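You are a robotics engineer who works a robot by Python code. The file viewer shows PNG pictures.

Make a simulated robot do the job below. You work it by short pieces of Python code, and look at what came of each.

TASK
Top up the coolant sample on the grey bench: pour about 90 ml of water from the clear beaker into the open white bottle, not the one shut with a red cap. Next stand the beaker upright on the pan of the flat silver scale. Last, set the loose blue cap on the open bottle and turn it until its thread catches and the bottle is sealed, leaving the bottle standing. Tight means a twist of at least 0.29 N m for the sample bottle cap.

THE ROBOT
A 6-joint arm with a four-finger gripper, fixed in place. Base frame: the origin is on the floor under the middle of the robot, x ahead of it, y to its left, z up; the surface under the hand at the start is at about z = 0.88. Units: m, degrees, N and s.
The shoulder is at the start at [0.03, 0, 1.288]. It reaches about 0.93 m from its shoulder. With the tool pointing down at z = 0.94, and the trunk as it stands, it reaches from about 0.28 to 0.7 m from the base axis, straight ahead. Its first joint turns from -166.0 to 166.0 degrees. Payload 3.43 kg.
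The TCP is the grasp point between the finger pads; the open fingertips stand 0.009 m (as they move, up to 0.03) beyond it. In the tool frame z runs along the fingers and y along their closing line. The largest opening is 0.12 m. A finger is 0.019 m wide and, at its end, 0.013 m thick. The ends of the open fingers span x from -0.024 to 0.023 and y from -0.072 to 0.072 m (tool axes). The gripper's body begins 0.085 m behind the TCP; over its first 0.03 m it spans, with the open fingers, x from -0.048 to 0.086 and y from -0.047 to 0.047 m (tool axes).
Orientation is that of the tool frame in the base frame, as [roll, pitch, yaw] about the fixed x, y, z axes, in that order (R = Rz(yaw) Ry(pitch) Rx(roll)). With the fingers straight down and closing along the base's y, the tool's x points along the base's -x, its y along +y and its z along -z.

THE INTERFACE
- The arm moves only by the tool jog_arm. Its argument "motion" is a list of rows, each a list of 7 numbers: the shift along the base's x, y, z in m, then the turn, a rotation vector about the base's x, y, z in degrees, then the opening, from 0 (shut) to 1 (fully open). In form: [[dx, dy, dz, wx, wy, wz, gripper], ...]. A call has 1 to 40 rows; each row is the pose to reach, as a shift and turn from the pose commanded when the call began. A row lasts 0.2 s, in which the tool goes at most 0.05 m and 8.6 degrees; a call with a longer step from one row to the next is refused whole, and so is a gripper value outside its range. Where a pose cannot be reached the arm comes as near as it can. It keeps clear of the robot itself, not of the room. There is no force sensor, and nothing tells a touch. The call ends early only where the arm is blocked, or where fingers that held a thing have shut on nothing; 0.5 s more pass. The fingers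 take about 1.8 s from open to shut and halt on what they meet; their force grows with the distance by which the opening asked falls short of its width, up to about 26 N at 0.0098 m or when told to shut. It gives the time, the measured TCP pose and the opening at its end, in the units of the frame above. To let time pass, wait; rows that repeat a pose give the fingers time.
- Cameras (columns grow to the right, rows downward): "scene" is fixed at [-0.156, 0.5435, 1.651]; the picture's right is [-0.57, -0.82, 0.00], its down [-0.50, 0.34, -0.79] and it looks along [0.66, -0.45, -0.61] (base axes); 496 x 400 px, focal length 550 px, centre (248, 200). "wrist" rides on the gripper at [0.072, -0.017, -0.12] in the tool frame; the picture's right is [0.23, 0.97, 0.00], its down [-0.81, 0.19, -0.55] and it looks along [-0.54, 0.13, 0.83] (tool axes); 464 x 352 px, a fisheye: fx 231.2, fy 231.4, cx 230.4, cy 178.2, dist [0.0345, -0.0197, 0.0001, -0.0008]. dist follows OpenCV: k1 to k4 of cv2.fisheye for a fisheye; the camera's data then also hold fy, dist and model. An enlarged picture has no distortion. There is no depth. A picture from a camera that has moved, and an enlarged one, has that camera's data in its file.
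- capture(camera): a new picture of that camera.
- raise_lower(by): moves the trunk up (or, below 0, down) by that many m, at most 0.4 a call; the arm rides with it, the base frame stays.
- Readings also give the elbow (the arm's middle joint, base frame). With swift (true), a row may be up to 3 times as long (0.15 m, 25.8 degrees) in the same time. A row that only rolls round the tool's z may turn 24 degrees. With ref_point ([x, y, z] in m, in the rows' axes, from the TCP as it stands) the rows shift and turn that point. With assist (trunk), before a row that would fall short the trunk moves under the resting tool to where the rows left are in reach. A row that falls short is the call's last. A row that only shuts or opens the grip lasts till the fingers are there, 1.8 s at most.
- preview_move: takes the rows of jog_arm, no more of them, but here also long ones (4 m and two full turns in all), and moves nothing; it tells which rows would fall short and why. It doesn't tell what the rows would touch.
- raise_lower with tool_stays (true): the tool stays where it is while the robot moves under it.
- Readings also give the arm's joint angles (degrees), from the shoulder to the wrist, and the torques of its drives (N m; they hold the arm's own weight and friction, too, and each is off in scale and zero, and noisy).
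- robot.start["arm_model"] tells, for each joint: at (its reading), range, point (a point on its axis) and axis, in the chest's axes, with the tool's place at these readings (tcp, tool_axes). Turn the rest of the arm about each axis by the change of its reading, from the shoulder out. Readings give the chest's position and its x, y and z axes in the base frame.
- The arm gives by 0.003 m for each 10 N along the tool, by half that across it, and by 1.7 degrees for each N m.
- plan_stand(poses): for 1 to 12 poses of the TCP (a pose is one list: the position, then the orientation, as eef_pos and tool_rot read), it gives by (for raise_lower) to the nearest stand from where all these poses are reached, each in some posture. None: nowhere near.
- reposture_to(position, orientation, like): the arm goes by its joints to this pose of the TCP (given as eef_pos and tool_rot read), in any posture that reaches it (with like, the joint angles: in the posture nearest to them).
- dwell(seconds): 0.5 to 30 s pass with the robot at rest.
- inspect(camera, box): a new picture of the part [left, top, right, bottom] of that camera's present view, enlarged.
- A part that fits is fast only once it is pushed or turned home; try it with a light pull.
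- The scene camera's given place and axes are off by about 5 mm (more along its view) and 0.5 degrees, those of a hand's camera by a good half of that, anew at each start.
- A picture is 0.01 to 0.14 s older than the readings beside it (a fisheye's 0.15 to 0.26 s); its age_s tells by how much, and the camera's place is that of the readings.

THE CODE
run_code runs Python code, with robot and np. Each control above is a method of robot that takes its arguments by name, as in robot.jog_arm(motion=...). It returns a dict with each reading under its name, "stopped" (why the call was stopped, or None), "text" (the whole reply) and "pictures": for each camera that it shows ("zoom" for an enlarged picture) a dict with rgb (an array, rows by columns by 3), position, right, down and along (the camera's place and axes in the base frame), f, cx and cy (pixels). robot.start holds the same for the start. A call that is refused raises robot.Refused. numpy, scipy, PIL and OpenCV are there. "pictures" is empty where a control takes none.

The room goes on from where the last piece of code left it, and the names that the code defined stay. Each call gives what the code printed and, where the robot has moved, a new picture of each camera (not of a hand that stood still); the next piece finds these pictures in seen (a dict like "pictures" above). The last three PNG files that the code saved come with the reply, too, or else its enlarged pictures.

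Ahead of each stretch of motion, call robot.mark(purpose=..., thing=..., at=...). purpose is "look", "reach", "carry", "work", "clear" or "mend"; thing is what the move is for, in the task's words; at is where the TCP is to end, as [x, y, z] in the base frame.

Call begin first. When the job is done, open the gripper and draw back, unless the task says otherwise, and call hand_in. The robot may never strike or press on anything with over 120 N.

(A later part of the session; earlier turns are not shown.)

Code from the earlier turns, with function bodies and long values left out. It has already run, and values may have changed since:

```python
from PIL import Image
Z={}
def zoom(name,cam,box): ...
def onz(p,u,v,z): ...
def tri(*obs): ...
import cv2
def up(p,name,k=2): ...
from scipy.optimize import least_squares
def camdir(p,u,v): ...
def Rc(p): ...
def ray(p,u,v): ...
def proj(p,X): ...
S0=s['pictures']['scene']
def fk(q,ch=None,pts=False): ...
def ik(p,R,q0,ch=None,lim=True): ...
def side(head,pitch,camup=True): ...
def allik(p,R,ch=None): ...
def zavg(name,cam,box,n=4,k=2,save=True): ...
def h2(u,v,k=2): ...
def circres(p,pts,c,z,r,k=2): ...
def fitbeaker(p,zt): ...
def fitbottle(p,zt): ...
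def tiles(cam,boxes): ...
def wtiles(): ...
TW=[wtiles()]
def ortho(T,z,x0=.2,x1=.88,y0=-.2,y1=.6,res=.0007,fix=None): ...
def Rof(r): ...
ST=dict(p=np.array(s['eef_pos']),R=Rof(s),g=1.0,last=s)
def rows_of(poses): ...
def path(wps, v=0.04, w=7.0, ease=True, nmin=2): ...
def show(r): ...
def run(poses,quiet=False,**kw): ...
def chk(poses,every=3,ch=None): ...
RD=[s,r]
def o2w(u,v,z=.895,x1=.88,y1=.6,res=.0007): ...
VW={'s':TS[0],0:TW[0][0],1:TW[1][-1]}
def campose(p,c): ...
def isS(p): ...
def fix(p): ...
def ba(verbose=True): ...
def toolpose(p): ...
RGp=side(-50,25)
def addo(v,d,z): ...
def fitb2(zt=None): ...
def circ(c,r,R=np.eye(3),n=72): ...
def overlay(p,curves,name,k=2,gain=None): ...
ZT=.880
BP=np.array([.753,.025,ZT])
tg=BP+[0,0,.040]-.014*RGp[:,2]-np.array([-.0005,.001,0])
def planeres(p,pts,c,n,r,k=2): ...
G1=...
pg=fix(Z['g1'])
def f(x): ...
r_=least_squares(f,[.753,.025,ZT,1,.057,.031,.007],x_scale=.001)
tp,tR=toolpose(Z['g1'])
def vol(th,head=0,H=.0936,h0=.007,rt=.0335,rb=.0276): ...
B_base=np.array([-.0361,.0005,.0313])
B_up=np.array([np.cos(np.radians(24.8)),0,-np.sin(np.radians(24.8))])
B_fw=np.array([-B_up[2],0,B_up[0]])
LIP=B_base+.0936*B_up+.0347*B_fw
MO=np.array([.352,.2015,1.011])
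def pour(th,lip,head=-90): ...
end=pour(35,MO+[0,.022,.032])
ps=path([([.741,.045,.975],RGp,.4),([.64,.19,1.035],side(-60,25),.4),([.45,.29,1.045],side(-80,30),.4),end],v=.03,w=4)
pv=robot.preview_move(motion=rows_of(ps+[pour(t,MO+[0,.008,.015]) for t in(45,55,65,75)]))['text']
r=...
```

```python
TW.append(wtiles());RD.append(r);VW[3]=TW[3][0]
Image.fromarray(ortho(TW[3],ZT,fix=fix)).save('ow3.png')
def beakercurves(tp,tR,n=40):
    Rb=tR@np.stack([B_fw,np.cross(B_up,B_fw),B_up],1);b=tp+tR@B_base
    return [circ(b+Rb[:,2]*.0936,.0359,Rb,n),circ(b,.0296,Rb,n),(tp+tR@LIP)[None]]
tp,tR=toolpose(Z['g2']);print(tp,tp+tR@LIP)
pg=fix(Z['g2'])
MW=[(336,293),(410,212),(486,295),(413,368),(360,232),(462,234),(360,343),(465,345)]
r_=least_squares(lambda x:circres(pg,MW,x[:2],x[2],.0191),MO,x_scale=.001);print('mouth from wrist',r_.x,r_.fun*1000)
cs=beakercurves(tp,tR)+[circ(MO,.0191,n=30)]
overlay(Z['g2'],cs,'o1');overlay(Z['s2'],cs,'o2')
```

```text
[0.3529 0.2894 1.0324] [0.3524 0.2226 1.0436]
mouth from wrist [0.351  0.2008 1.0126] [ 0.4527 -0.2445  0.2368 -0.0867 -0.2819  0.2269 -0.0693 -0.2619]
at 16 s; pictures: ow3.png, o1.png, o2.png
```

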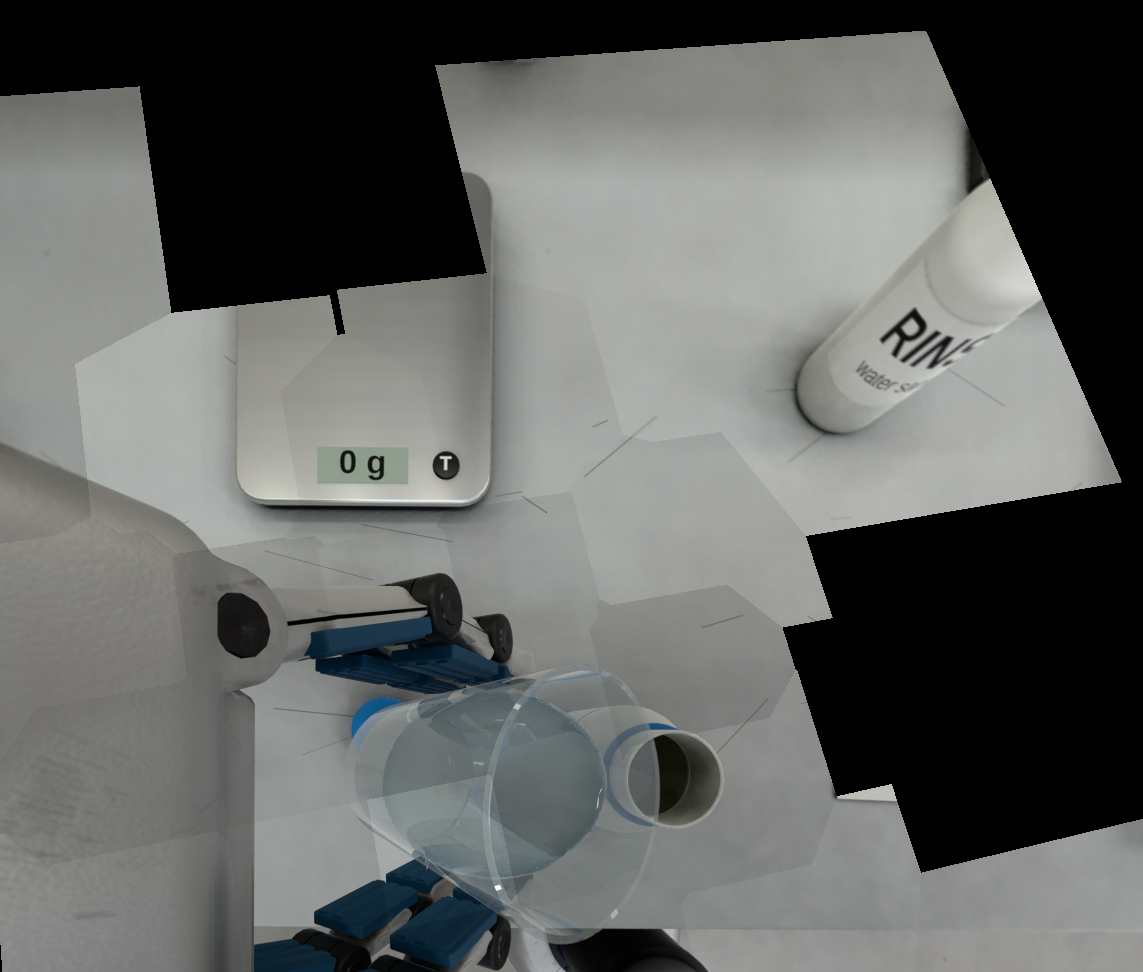

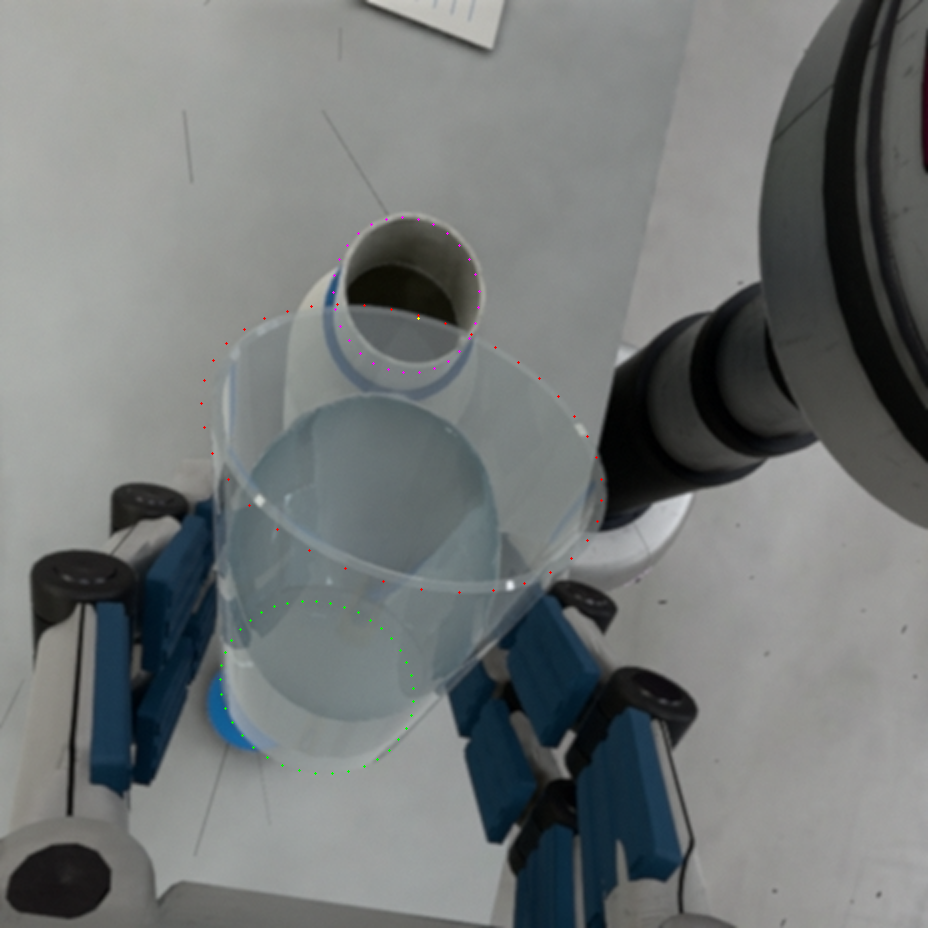

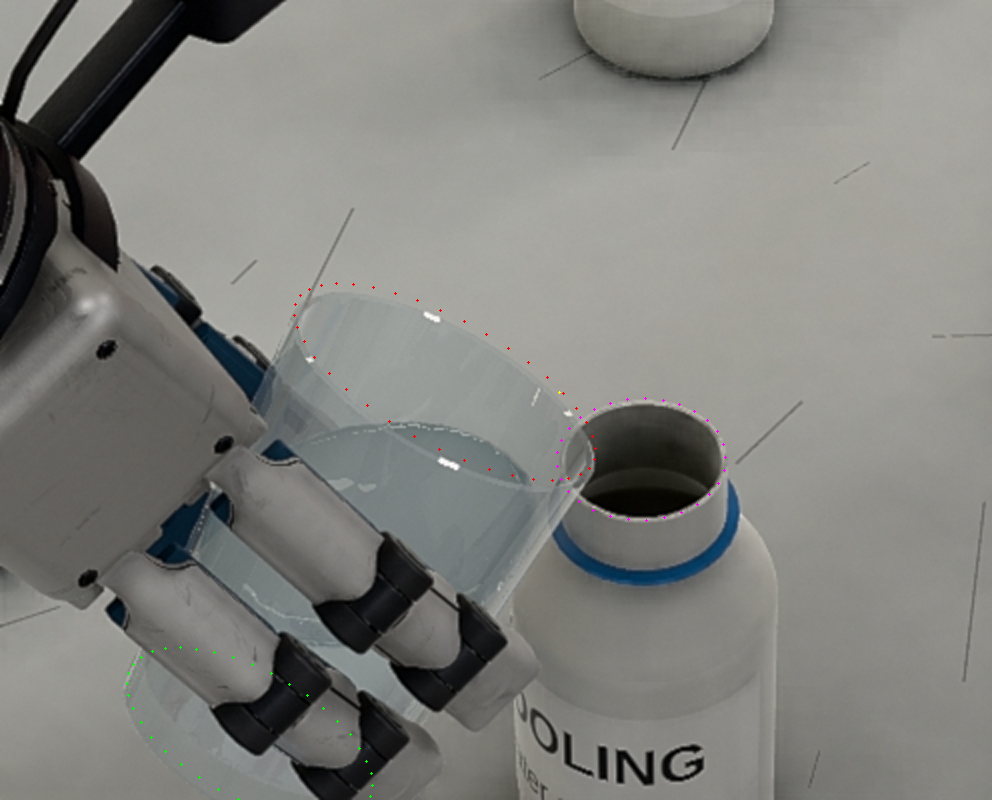

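```python
addo(3,dict(a1=(657.5,416),a2=(584,477),b1=(522,497),b2=(547,513),d1=(453,541.5),d2=(361,524.5),e1=(264.5,551),h1=(743,615),i1=(767.5,699.5),m1=(273,708.5),l1=(787.5,462.5),T=(446,464.5),D1=(408,448),D2=(317,482.5),mouth=(673.5,778.5)),ZT)
PTS,zt_=ba()
MO=np.array([.352,.2015,1.013])
def lipat(th): return MO+[0,np.interp(th,[35,45,72],[.022,.0075,.007]),np.interp(th,[35,45,55,70],[.030,.018,.0135,.010])]
def tilt(ths): return [pour(t,lipat(t)) for t in ths]
robot.mark(purpose='work',thing='pour water from the clear beaker into the open white bottle',at=tilt([69.5])[0][0].tolist())
r=run(tilt([36,38,40,42,43.7,45,46,46.7]+list(np.arange(47.1,54.1,.3))))
zavg('p1w','wrist',[170,30,320,180],n=1,k=2);zavg('p1s','scene',[180,240,280,320],n=1,k=2)
```

```text
cost 24.405625087062205 390 scene [ 0.0007  0.0069 -0.0064] [-0.0854  0.5328  0.4061] wrist [0.0002 0.0013 0.0011] [ 0.0073  0.1568 -0.0179] zt 0.8777320811401434 0.00191355757054472
[[-0.0003 -0.0002  0.0001  0.     -0.0002  0.001 ]
 [ 0.0003  0.0004 -0.0001 -0.0007  0.001  -0.0002]
 [ 0.0004 -0.0004  0.0001  0.0005 -0.0002 -0.0002]
 [-0.0004  0.0002 -0.      0.0002 -0.0004 -0.0005]]
T [0.5442 0.2886 0.8977] [0.0012 0.001  0.0022]
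D1 [0.5559 0.3134 0.8965] [0.0012 0.0009 0.0022]
D2 [0.533  0.3733 0.8964] [0.0011 0.0009 0.0021]
Hr [0.7211 0.3222 0.896 ] [0.0021 0.0011 0.0027]
mouth [0.3517 0.2001 1.0098] [0.0009 0.001  0.0019]
red [0.6094 0.0119 1.0141] [0.0016 0.0018 0.0022]
cap [0.3694 0.3296 0.8936] [0.0015 0.0011 0.0031]
water [0.756  0.0206 0.9357] [0.0021 0.0024 0.0025]
{'time_s': 22.2, 'eef_pos': [0.3527, 0.277, 1.0386], 'tool_rot': [-179.8, -11.3, -90.1], 'grip_width': 0.0672, 'joint angles': [-45.3, 39.1, 0.0, 108.7, -12.2, 40.9, -34.7], 'joint torques': [-0.97, -22.52, 0.14, -6.29, -0.18, 0.44, 0.14], 'chest position': [0.0011, 0.0001, 1.2875], 'stopped': None}
err [0.0002 0.0014 0.0006] [-0.3002 -0.196  -0.0613]
at 23 s; pictures: scene, wrist, p1w.png, p1s.png
```

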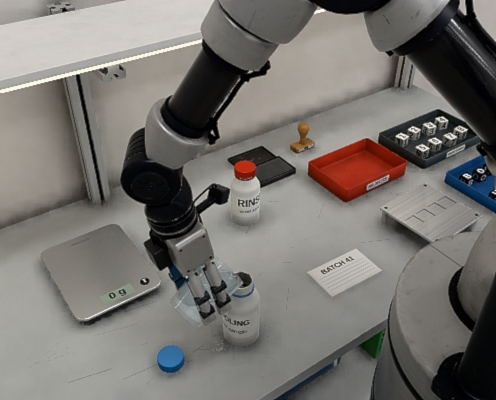

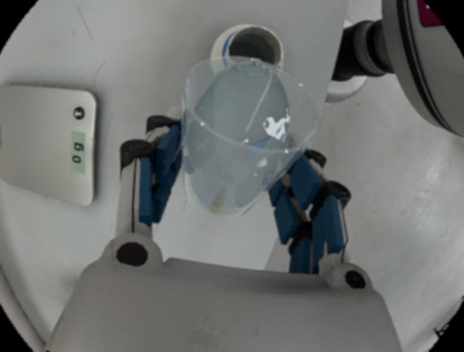

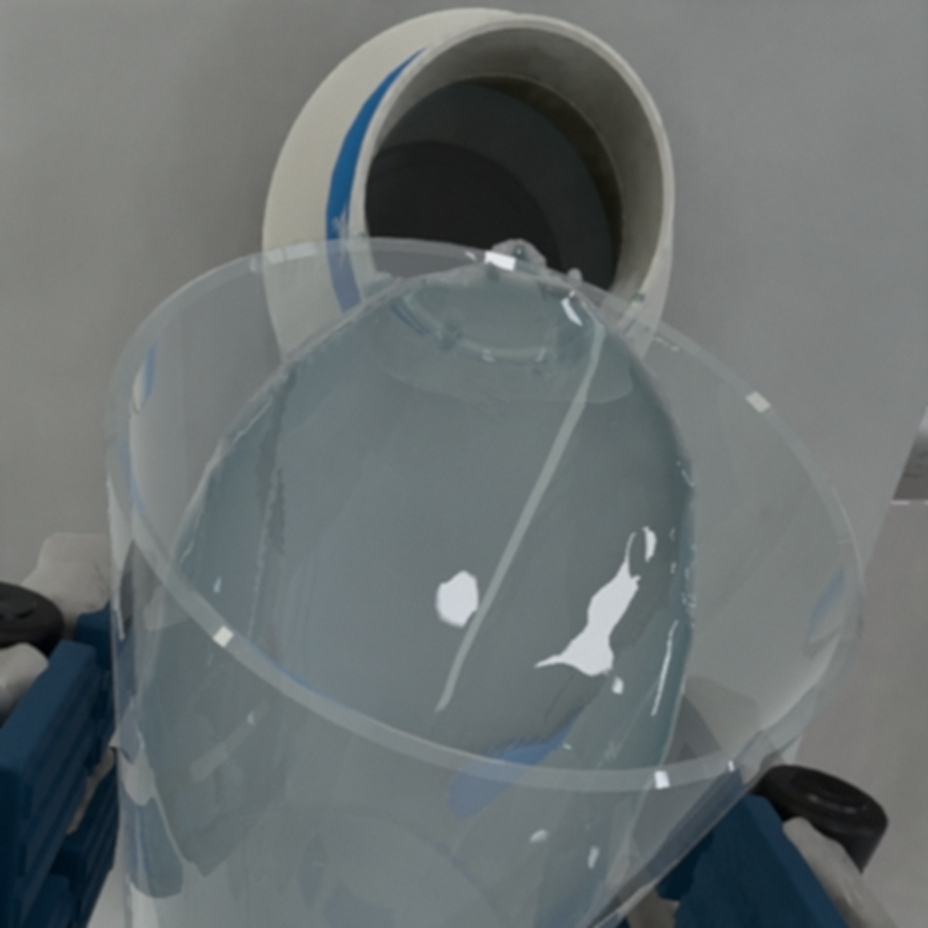

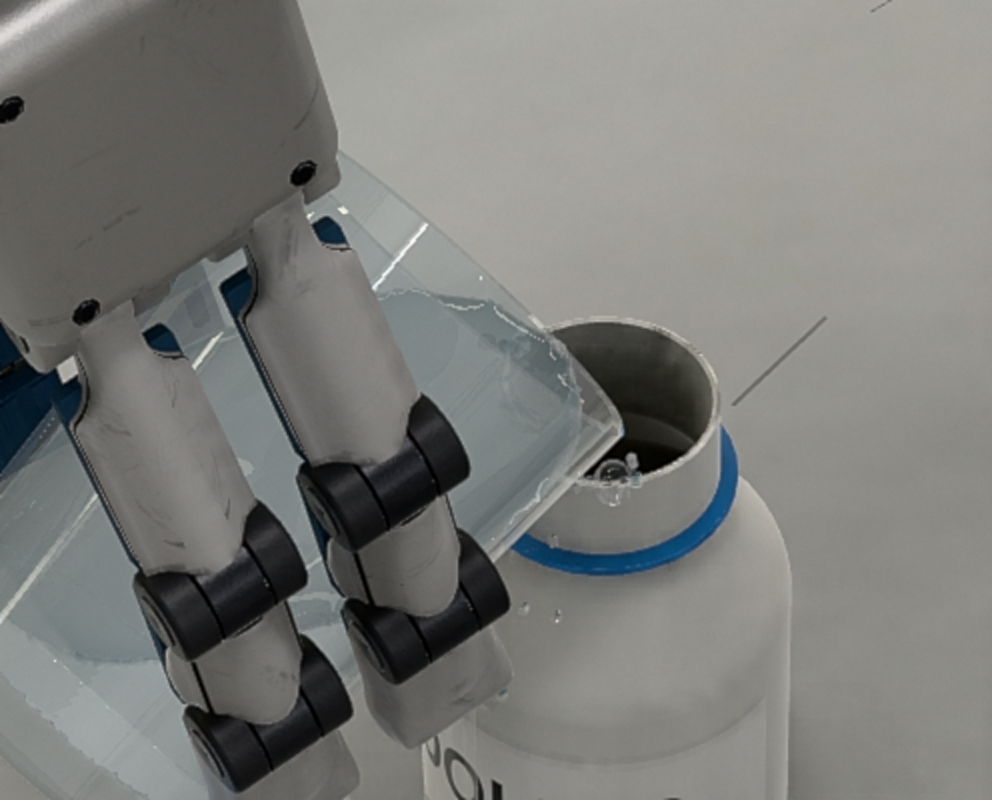

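```python
zavg('p2s','scene',[180,295,270,367],n=1,k=2);zavg('p2w','wrist',[205,15,305,115],n=1,k=2);zavg('p2m','scene',[200,255,280,320],n=1,k=2)
```

```text
at 26 s; pictures: p2s.png, p2w.png, p2m.png
```

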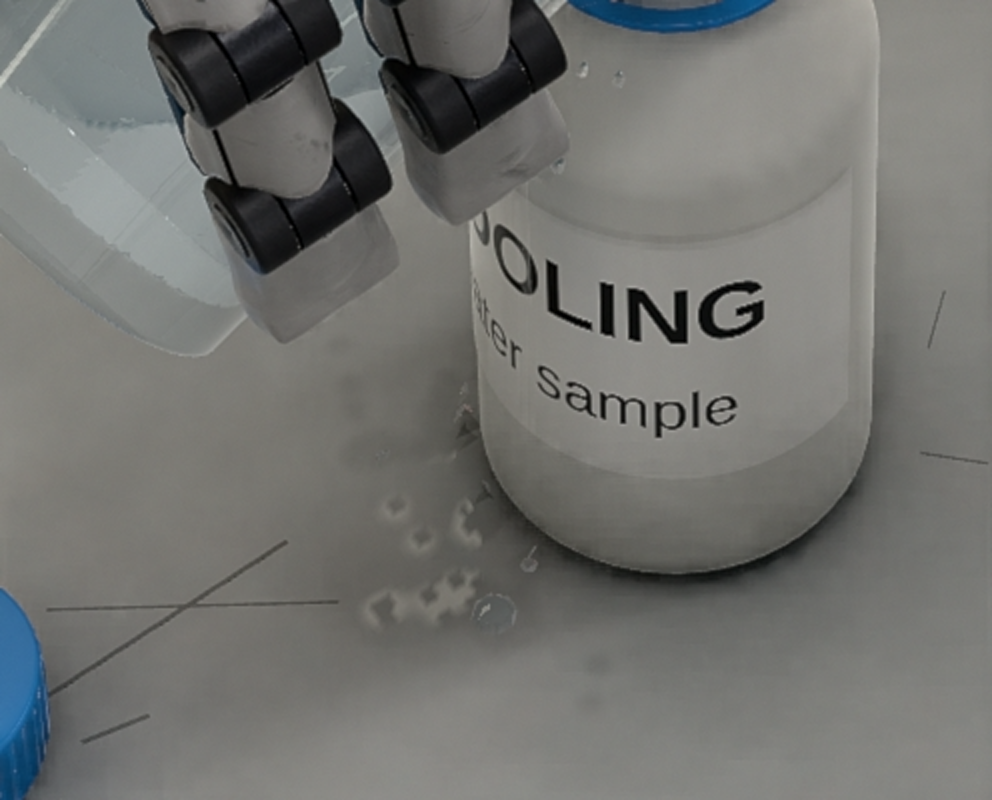

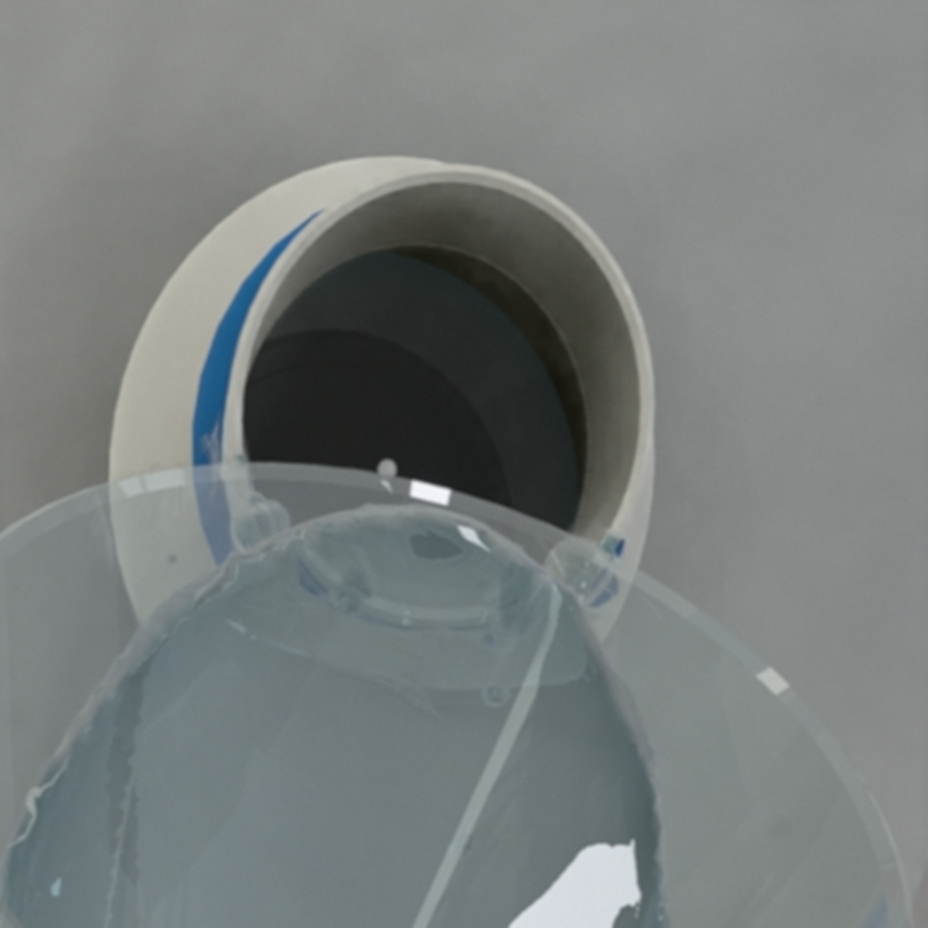

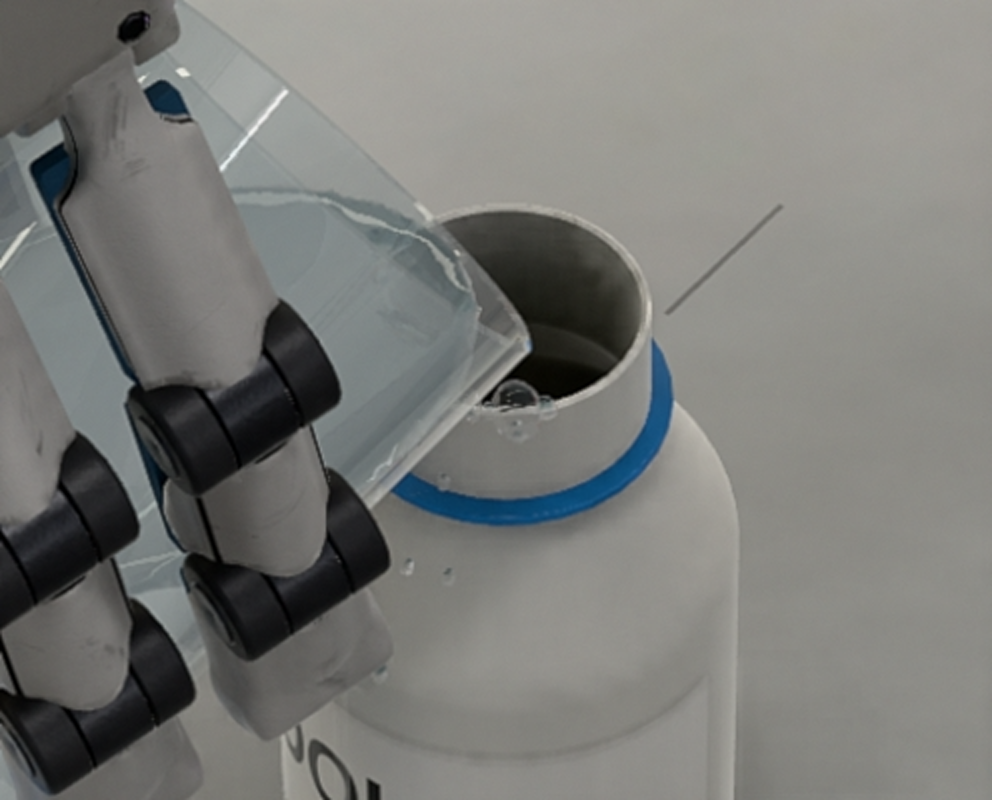

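```python
q=fix(Z['p2s'])
for uv in[(350,410),(370,450),(395,505),(380,607),(455,585),(494,612),(598,665),(465,425),(335,345)]: print(uv,onz(q,*h2(*uv),ZT))
pw=fix(Z['p2w']);tp,tR=toolpose(Z['p2w']);print('lip',tp+tR@LIP,'tilt',np.degrees(np.arccos((tR@B_up)[2])))
MW=[(223,420),(460,165),(655,385),(300,232),(590,222),(635,495),(245,315),(380,178)]
MI=[(460,180),(640,385),(310,245),(580,235),(243,420),(622,480)]
for rr in(.0188,.0191,.0194):
    r_=least_squares(lambda x:np.r_[circres(pw,MW,x[:2],x[2],rr),circres(pw,MI,x[:2],x[2],x[3])],[*MO,.0175],x_scale=.001);print(rr,r_.x,np.abs(r_.fun).max())
cs=beakercurves(tp,tR,120)+[circ(r_.x[:3],rr,n=30),np.array([tp+tR@LIP-[0,0,d] for d in np.arange(0,.0141,.002)])]
overlay(Z['p2w'],cs,'o1');overlay(Z['p1s'],cs,'o2')
overlay(Z['p2s'],[],'o3',gain=(50,150))
```

```text
(350, 410) [0.3823 0.242  0.88  ]
(370, 450) [0.3737 0.2436 0.88  ]
(395, 505) [0.3624 0.2461 0.88  ]
(380, 607) [0.3474 0.2584 0.88  ]
(455, 585) [0.3442 0.2467 0.88  ]
(494, 612) [0.3365 0.2445 0.88  ]
(598, 665) [0.3192 0.2369 0.88  ]
(465, 425) [0.3693 0.2286 0.88  ]
(335, 345) [0.3947 0.237  0.88  ]
lip [0.3512 0.209  1.0286] tilt 53.779551035741314
0.0188 [0.3509 0.201  1.0124 0.0175] 0.00040410569374778327
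0.0191 [0.3506 0.2006 1.0099 0.0177] 0.00041055418841000335
0.0194 [0.3504 0.2001 1.0074 0.018 ] 0.0004170026823575347
at 26 s; pictures: o1.png, o2.png, o3.png
```

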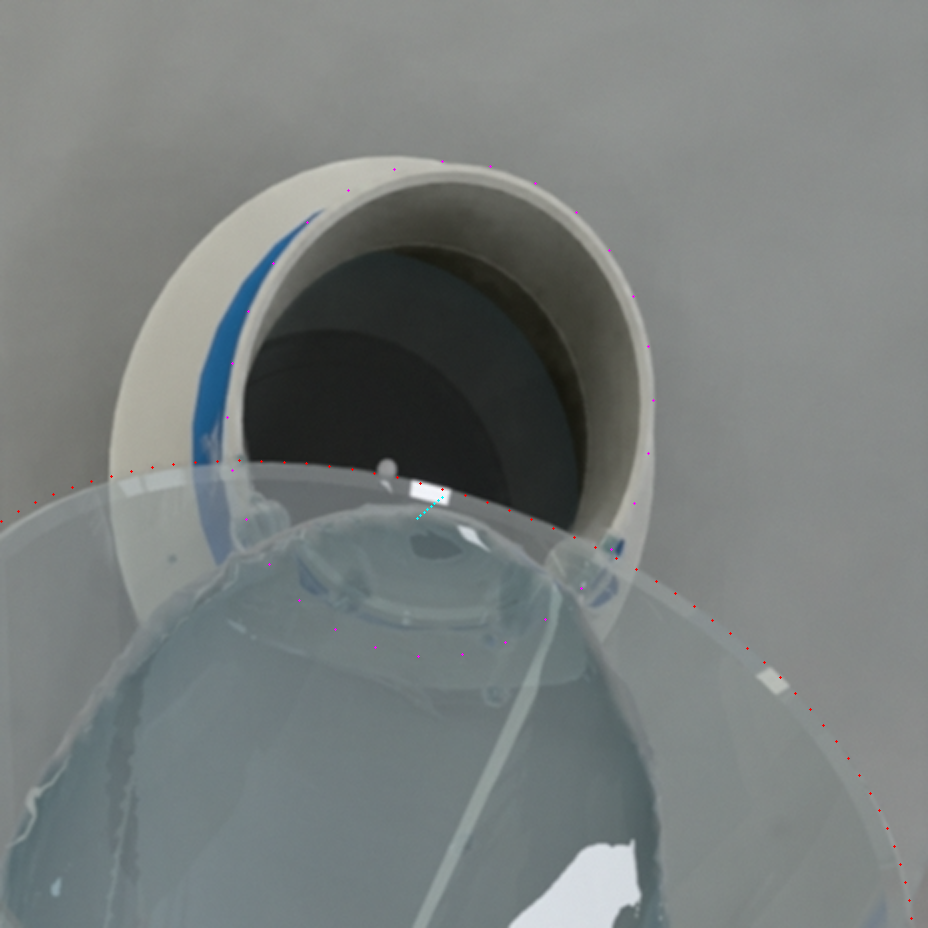

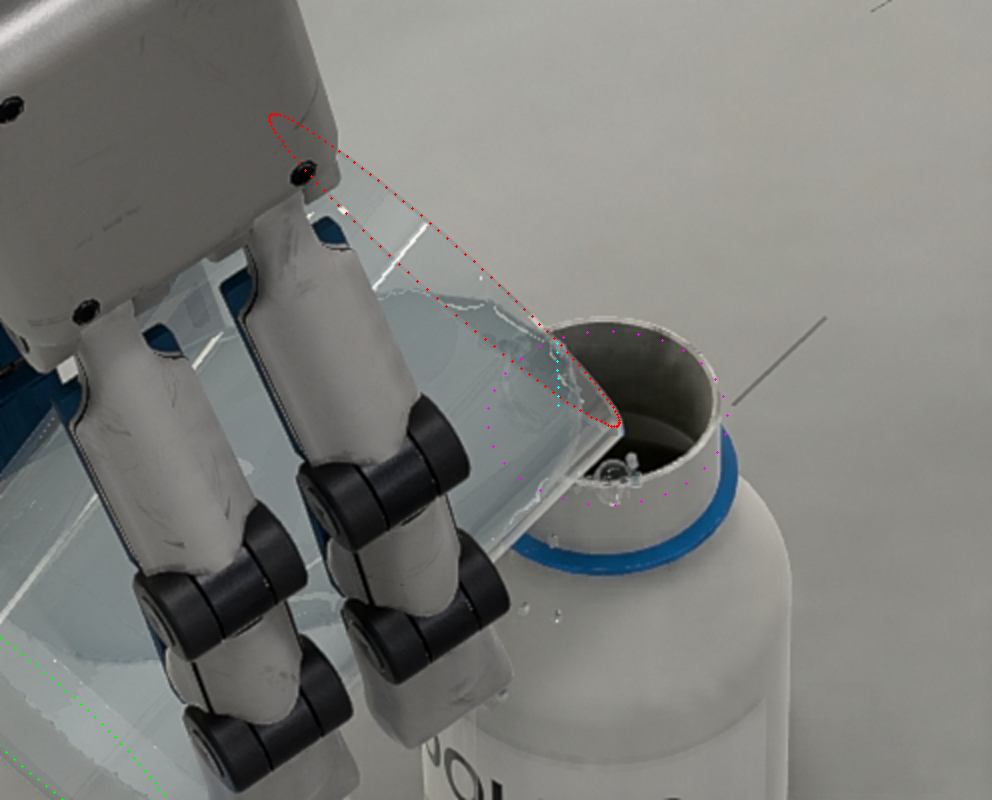

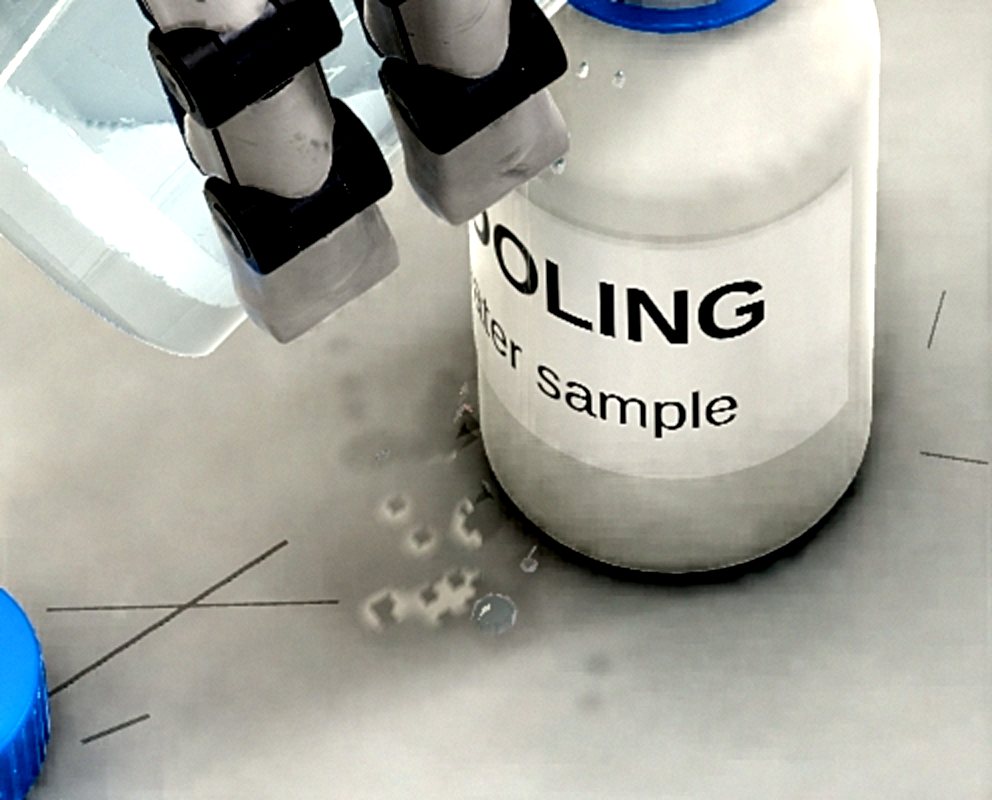

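```python
c=robot.capture(camera='scene')['pictures']['scene']
crop=lambda a:cv2.resize(np.clip((a[310:370,190:250].astype(float)-60)*2.2,0,255).astype(np.uint8),None,fx=7,fy=7,interpolation=cv2.INTER_CUBIC)
Image.fromarray(np.hstack([crop(S0['rgb']),crop(seen['scene']['rgb']),crop(c['rgb'])])).save('d.png')
p=zavg('p3w','wrist',[222,42,284,104],n=1,save=False);overlay(p,[],'o1',gain=(70,160))
overlay(Z['p1w'],[],'o2',gain=(60,170))
```

```text
at 26 s; pictures: d.png, o1.png, o2.png
```

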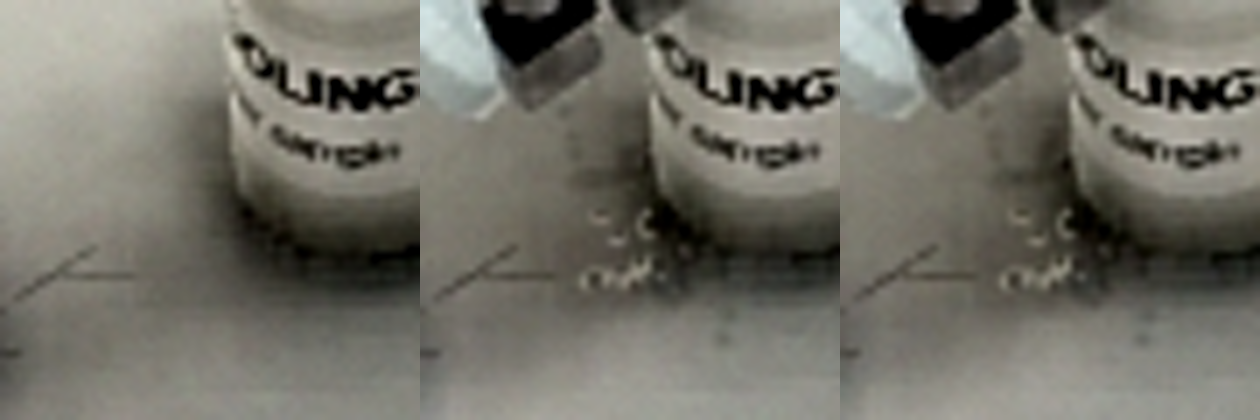

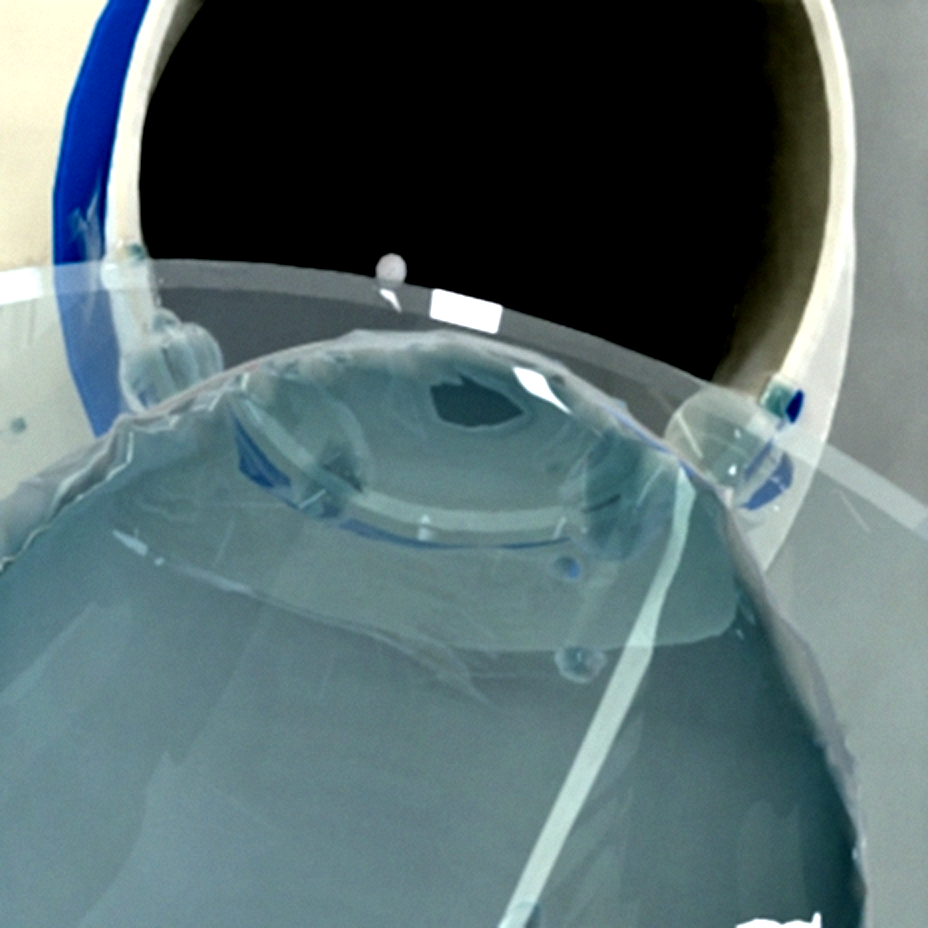

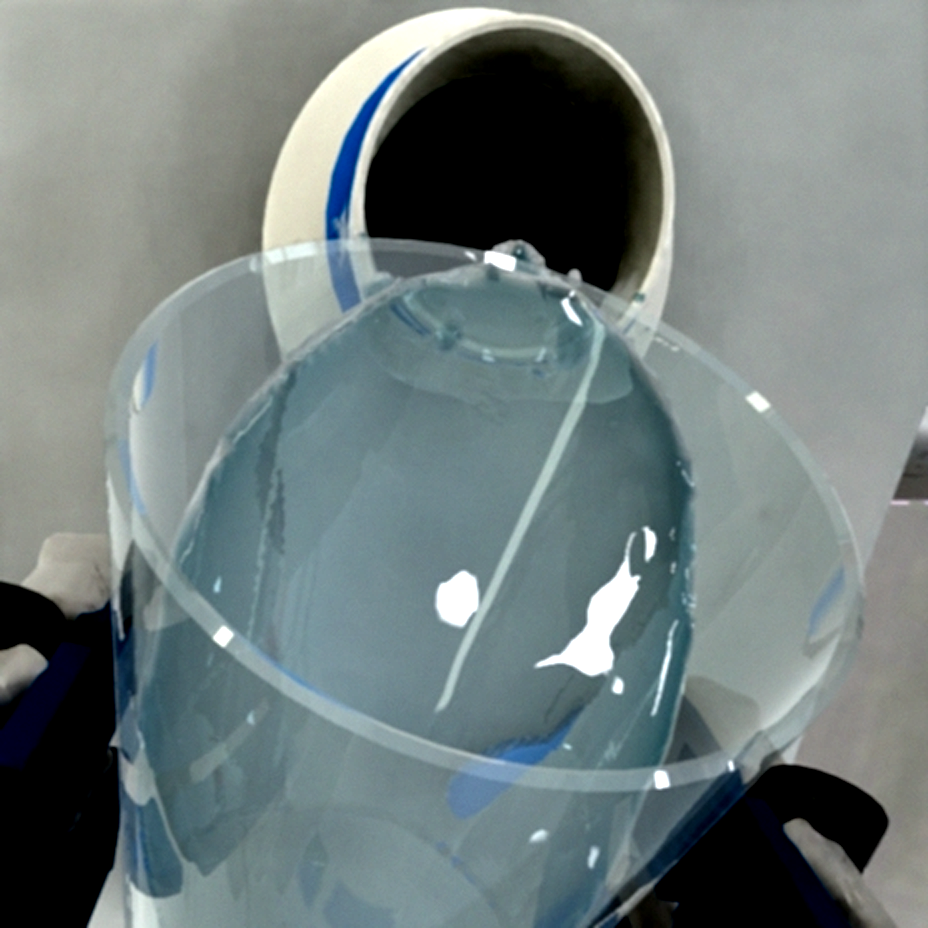

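```python
def lipat(th): return MO+[-.0005,-.0035,np.interp(th,[54,60,70],[.0145,.0115,.0075])]
l0=ST['p']+ST['R']@LIP
ps=[pour(54,l0+(lipat(54)-l0)*(1-np.cos(np.pi*k/9))/2) for k in range(1,10)]+tilt(np.linspace(54.1,58,30))
r=run(ps)
zavg('p4w','wrist',[195,25,315,145],n=1,k=2);zavg('p4m','scene',[200,255,280,320],n=1,k=2);p=zavg('p4s','scene',[180,295,270,367],n=1,save=False);overlay(p,[],'o3',gain=(50,150))
tp,tR=toolpose(Z['p4w']);print('lip',tp+tR@LIP,'tilt',np.degrees(np.arccos((tR@B_up)[2])))
```

```text
{'time_s': 34.1, 'eef_pos': [0.3518, 0.2642, 1.0427], 'tool_rot': [179.8, -6.9, -90.2], 'grip_width': 0.0672, 'joint angles': [-42.5, 36.3, 0.0, 113.2, -8.8, 35.6, -40.0], 'joint torques': [-0.42, -21.7, 0.05, -6.26, 0.03, 0.25, 0.08], 'chest position': [0.0013, -0.0, 1.2875], 'stopped': None}
err [-0.0002  0.0004  0.0016] [ 0.1003  0.1984 -0.2242]
lip [0.3506 0.1981 1.0248] tilt 58.22653065216262
at 35 s; pictures: scene, wrist, p4w.png, p4m.png, o3.png
```

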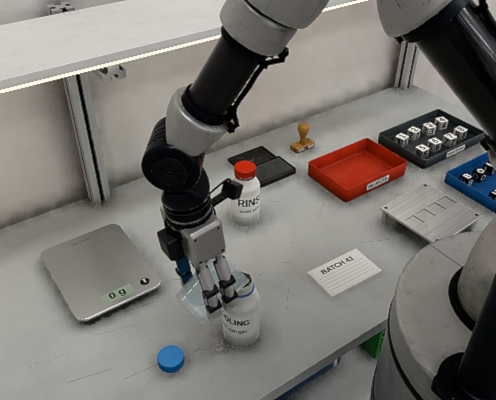

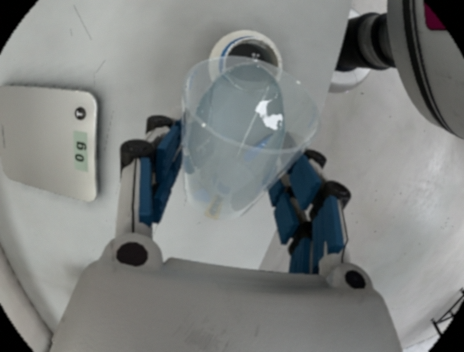

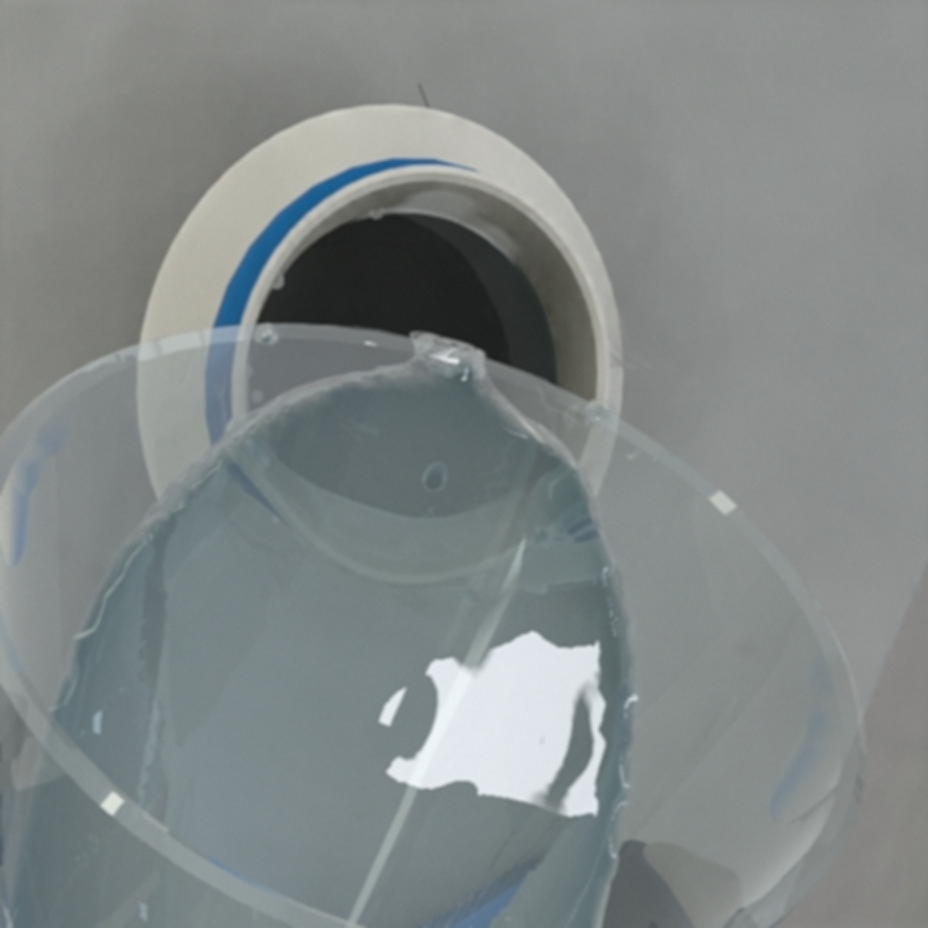

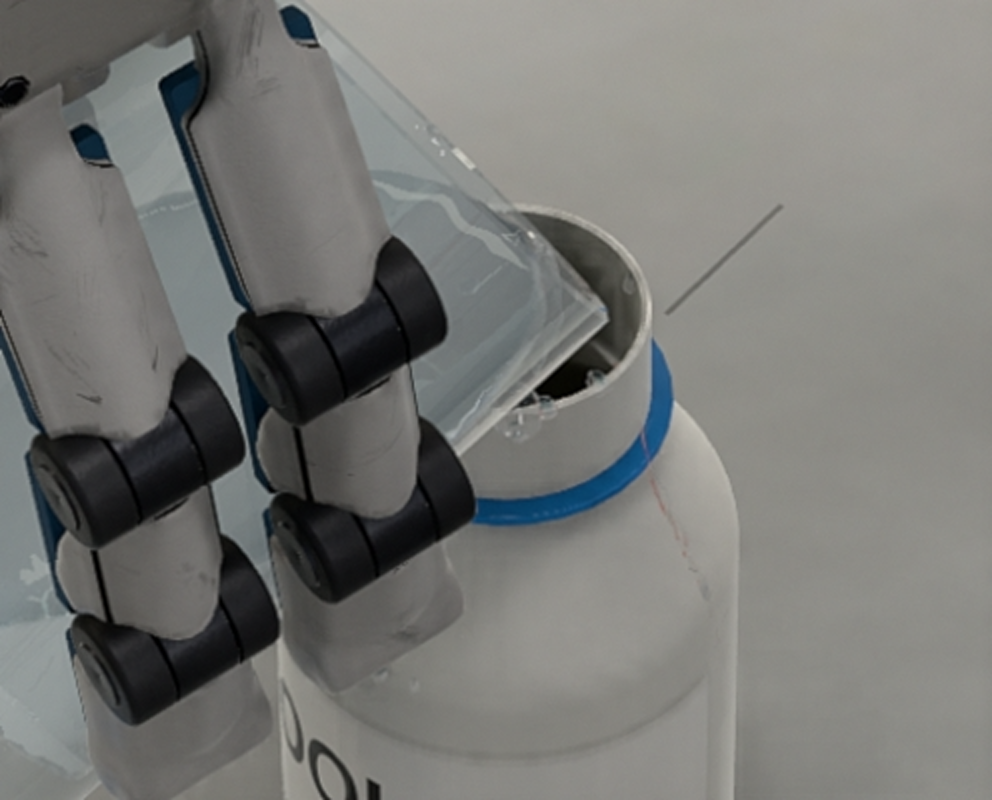

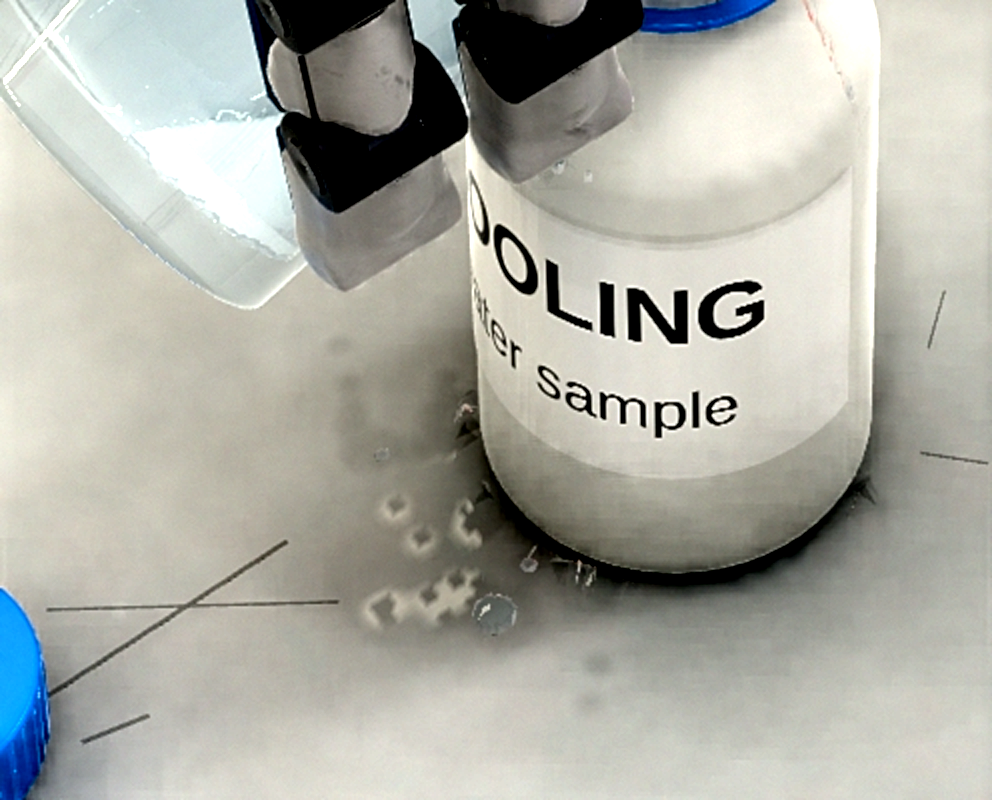

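```python
def lipat(th): return MO+[np.interp(th,[58,58.6],[-.0005,.0002]),np.interp(th,[58,58.6],[-.0035,-.0025]),np.interp(th,[58,60,70],[.0125,.0105,.006])]
r=run(tilt(np.linspace(58.1,67,78)))
zavg('p5w','wrist',[160,25,360,225],n=1,k=2);zavg('p5m','scene',[165,250,275,338],n=1,k=2);p=zavg('p5s','scene',[180,295,270,367],n=1,save=False);overlay(p,[],'o3',gain=(50,150))
tp,tR=toolpose(Z['p5w']);print('lip',tp+tR@LIP,'tilt',np.degrees(np.arccos((tR@B_up)[2])))
def oncyl(p,u,v,c,rr):
    o,d=ray(fix(p),*h2(u,v));a=d[:2]@d[:2];b=2*d[:2]@(o[:2]-c);cc=(o[:2]-c)@(o[:2]-c)-rr*rr
    return o+d*(-b+np.sqrt(b*b-4*a*cc))/2/a
for uv in[(400,251),(530,330),(575,420),(584,490),(320,329),(440,372),(500,450),(512,500)]: print(uv,oncyl(Z['p2w'],*uv,np.array([.3506,.2006]),.0297))
```

```text
{'time_s': 54.2, 'eef_pos': [0.3527, 0.2625, 1.0468], 'tool_rot': [180.0, 2.0, -90.1], 'grip_width': 0.0672, 'joint angles': [-38.2, 32.9, 0.0, 118.8, 3.5, 27.1, -54.8], 'joint torques': [-0.54, -20.57, 0.07, -6.2, 0.11, 0.1, 0.16], 'chest position': [0.0012, 0.0002, 1.2875], 'stopped': None}
err [0.     0.0009 0.0007] [ 0.   0.  -0.1]
lip [0.3508 0.2017 1.0199] tilt 67.31209109059745
(400, 251) [0.3527 0.171  0.9388]
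(530, 330) [0.3347 0.1755 0.9404]
(575, 420) [0.3262 0.1836 0.9408]
(584, 490) [0.3226 0.1908 0.9402]
(320, 329) [0.3589 0.1721 0.895 ]
(440, 372) [0.3397 0.173  0.8941]
(500, 450) [0.3281 0.1812 0.8964]
(512, 500) [0.3242 0.187  0.8951]
at 55 s; pictures: scene, wrist, p5w.png, p5m.png, o3.png
```

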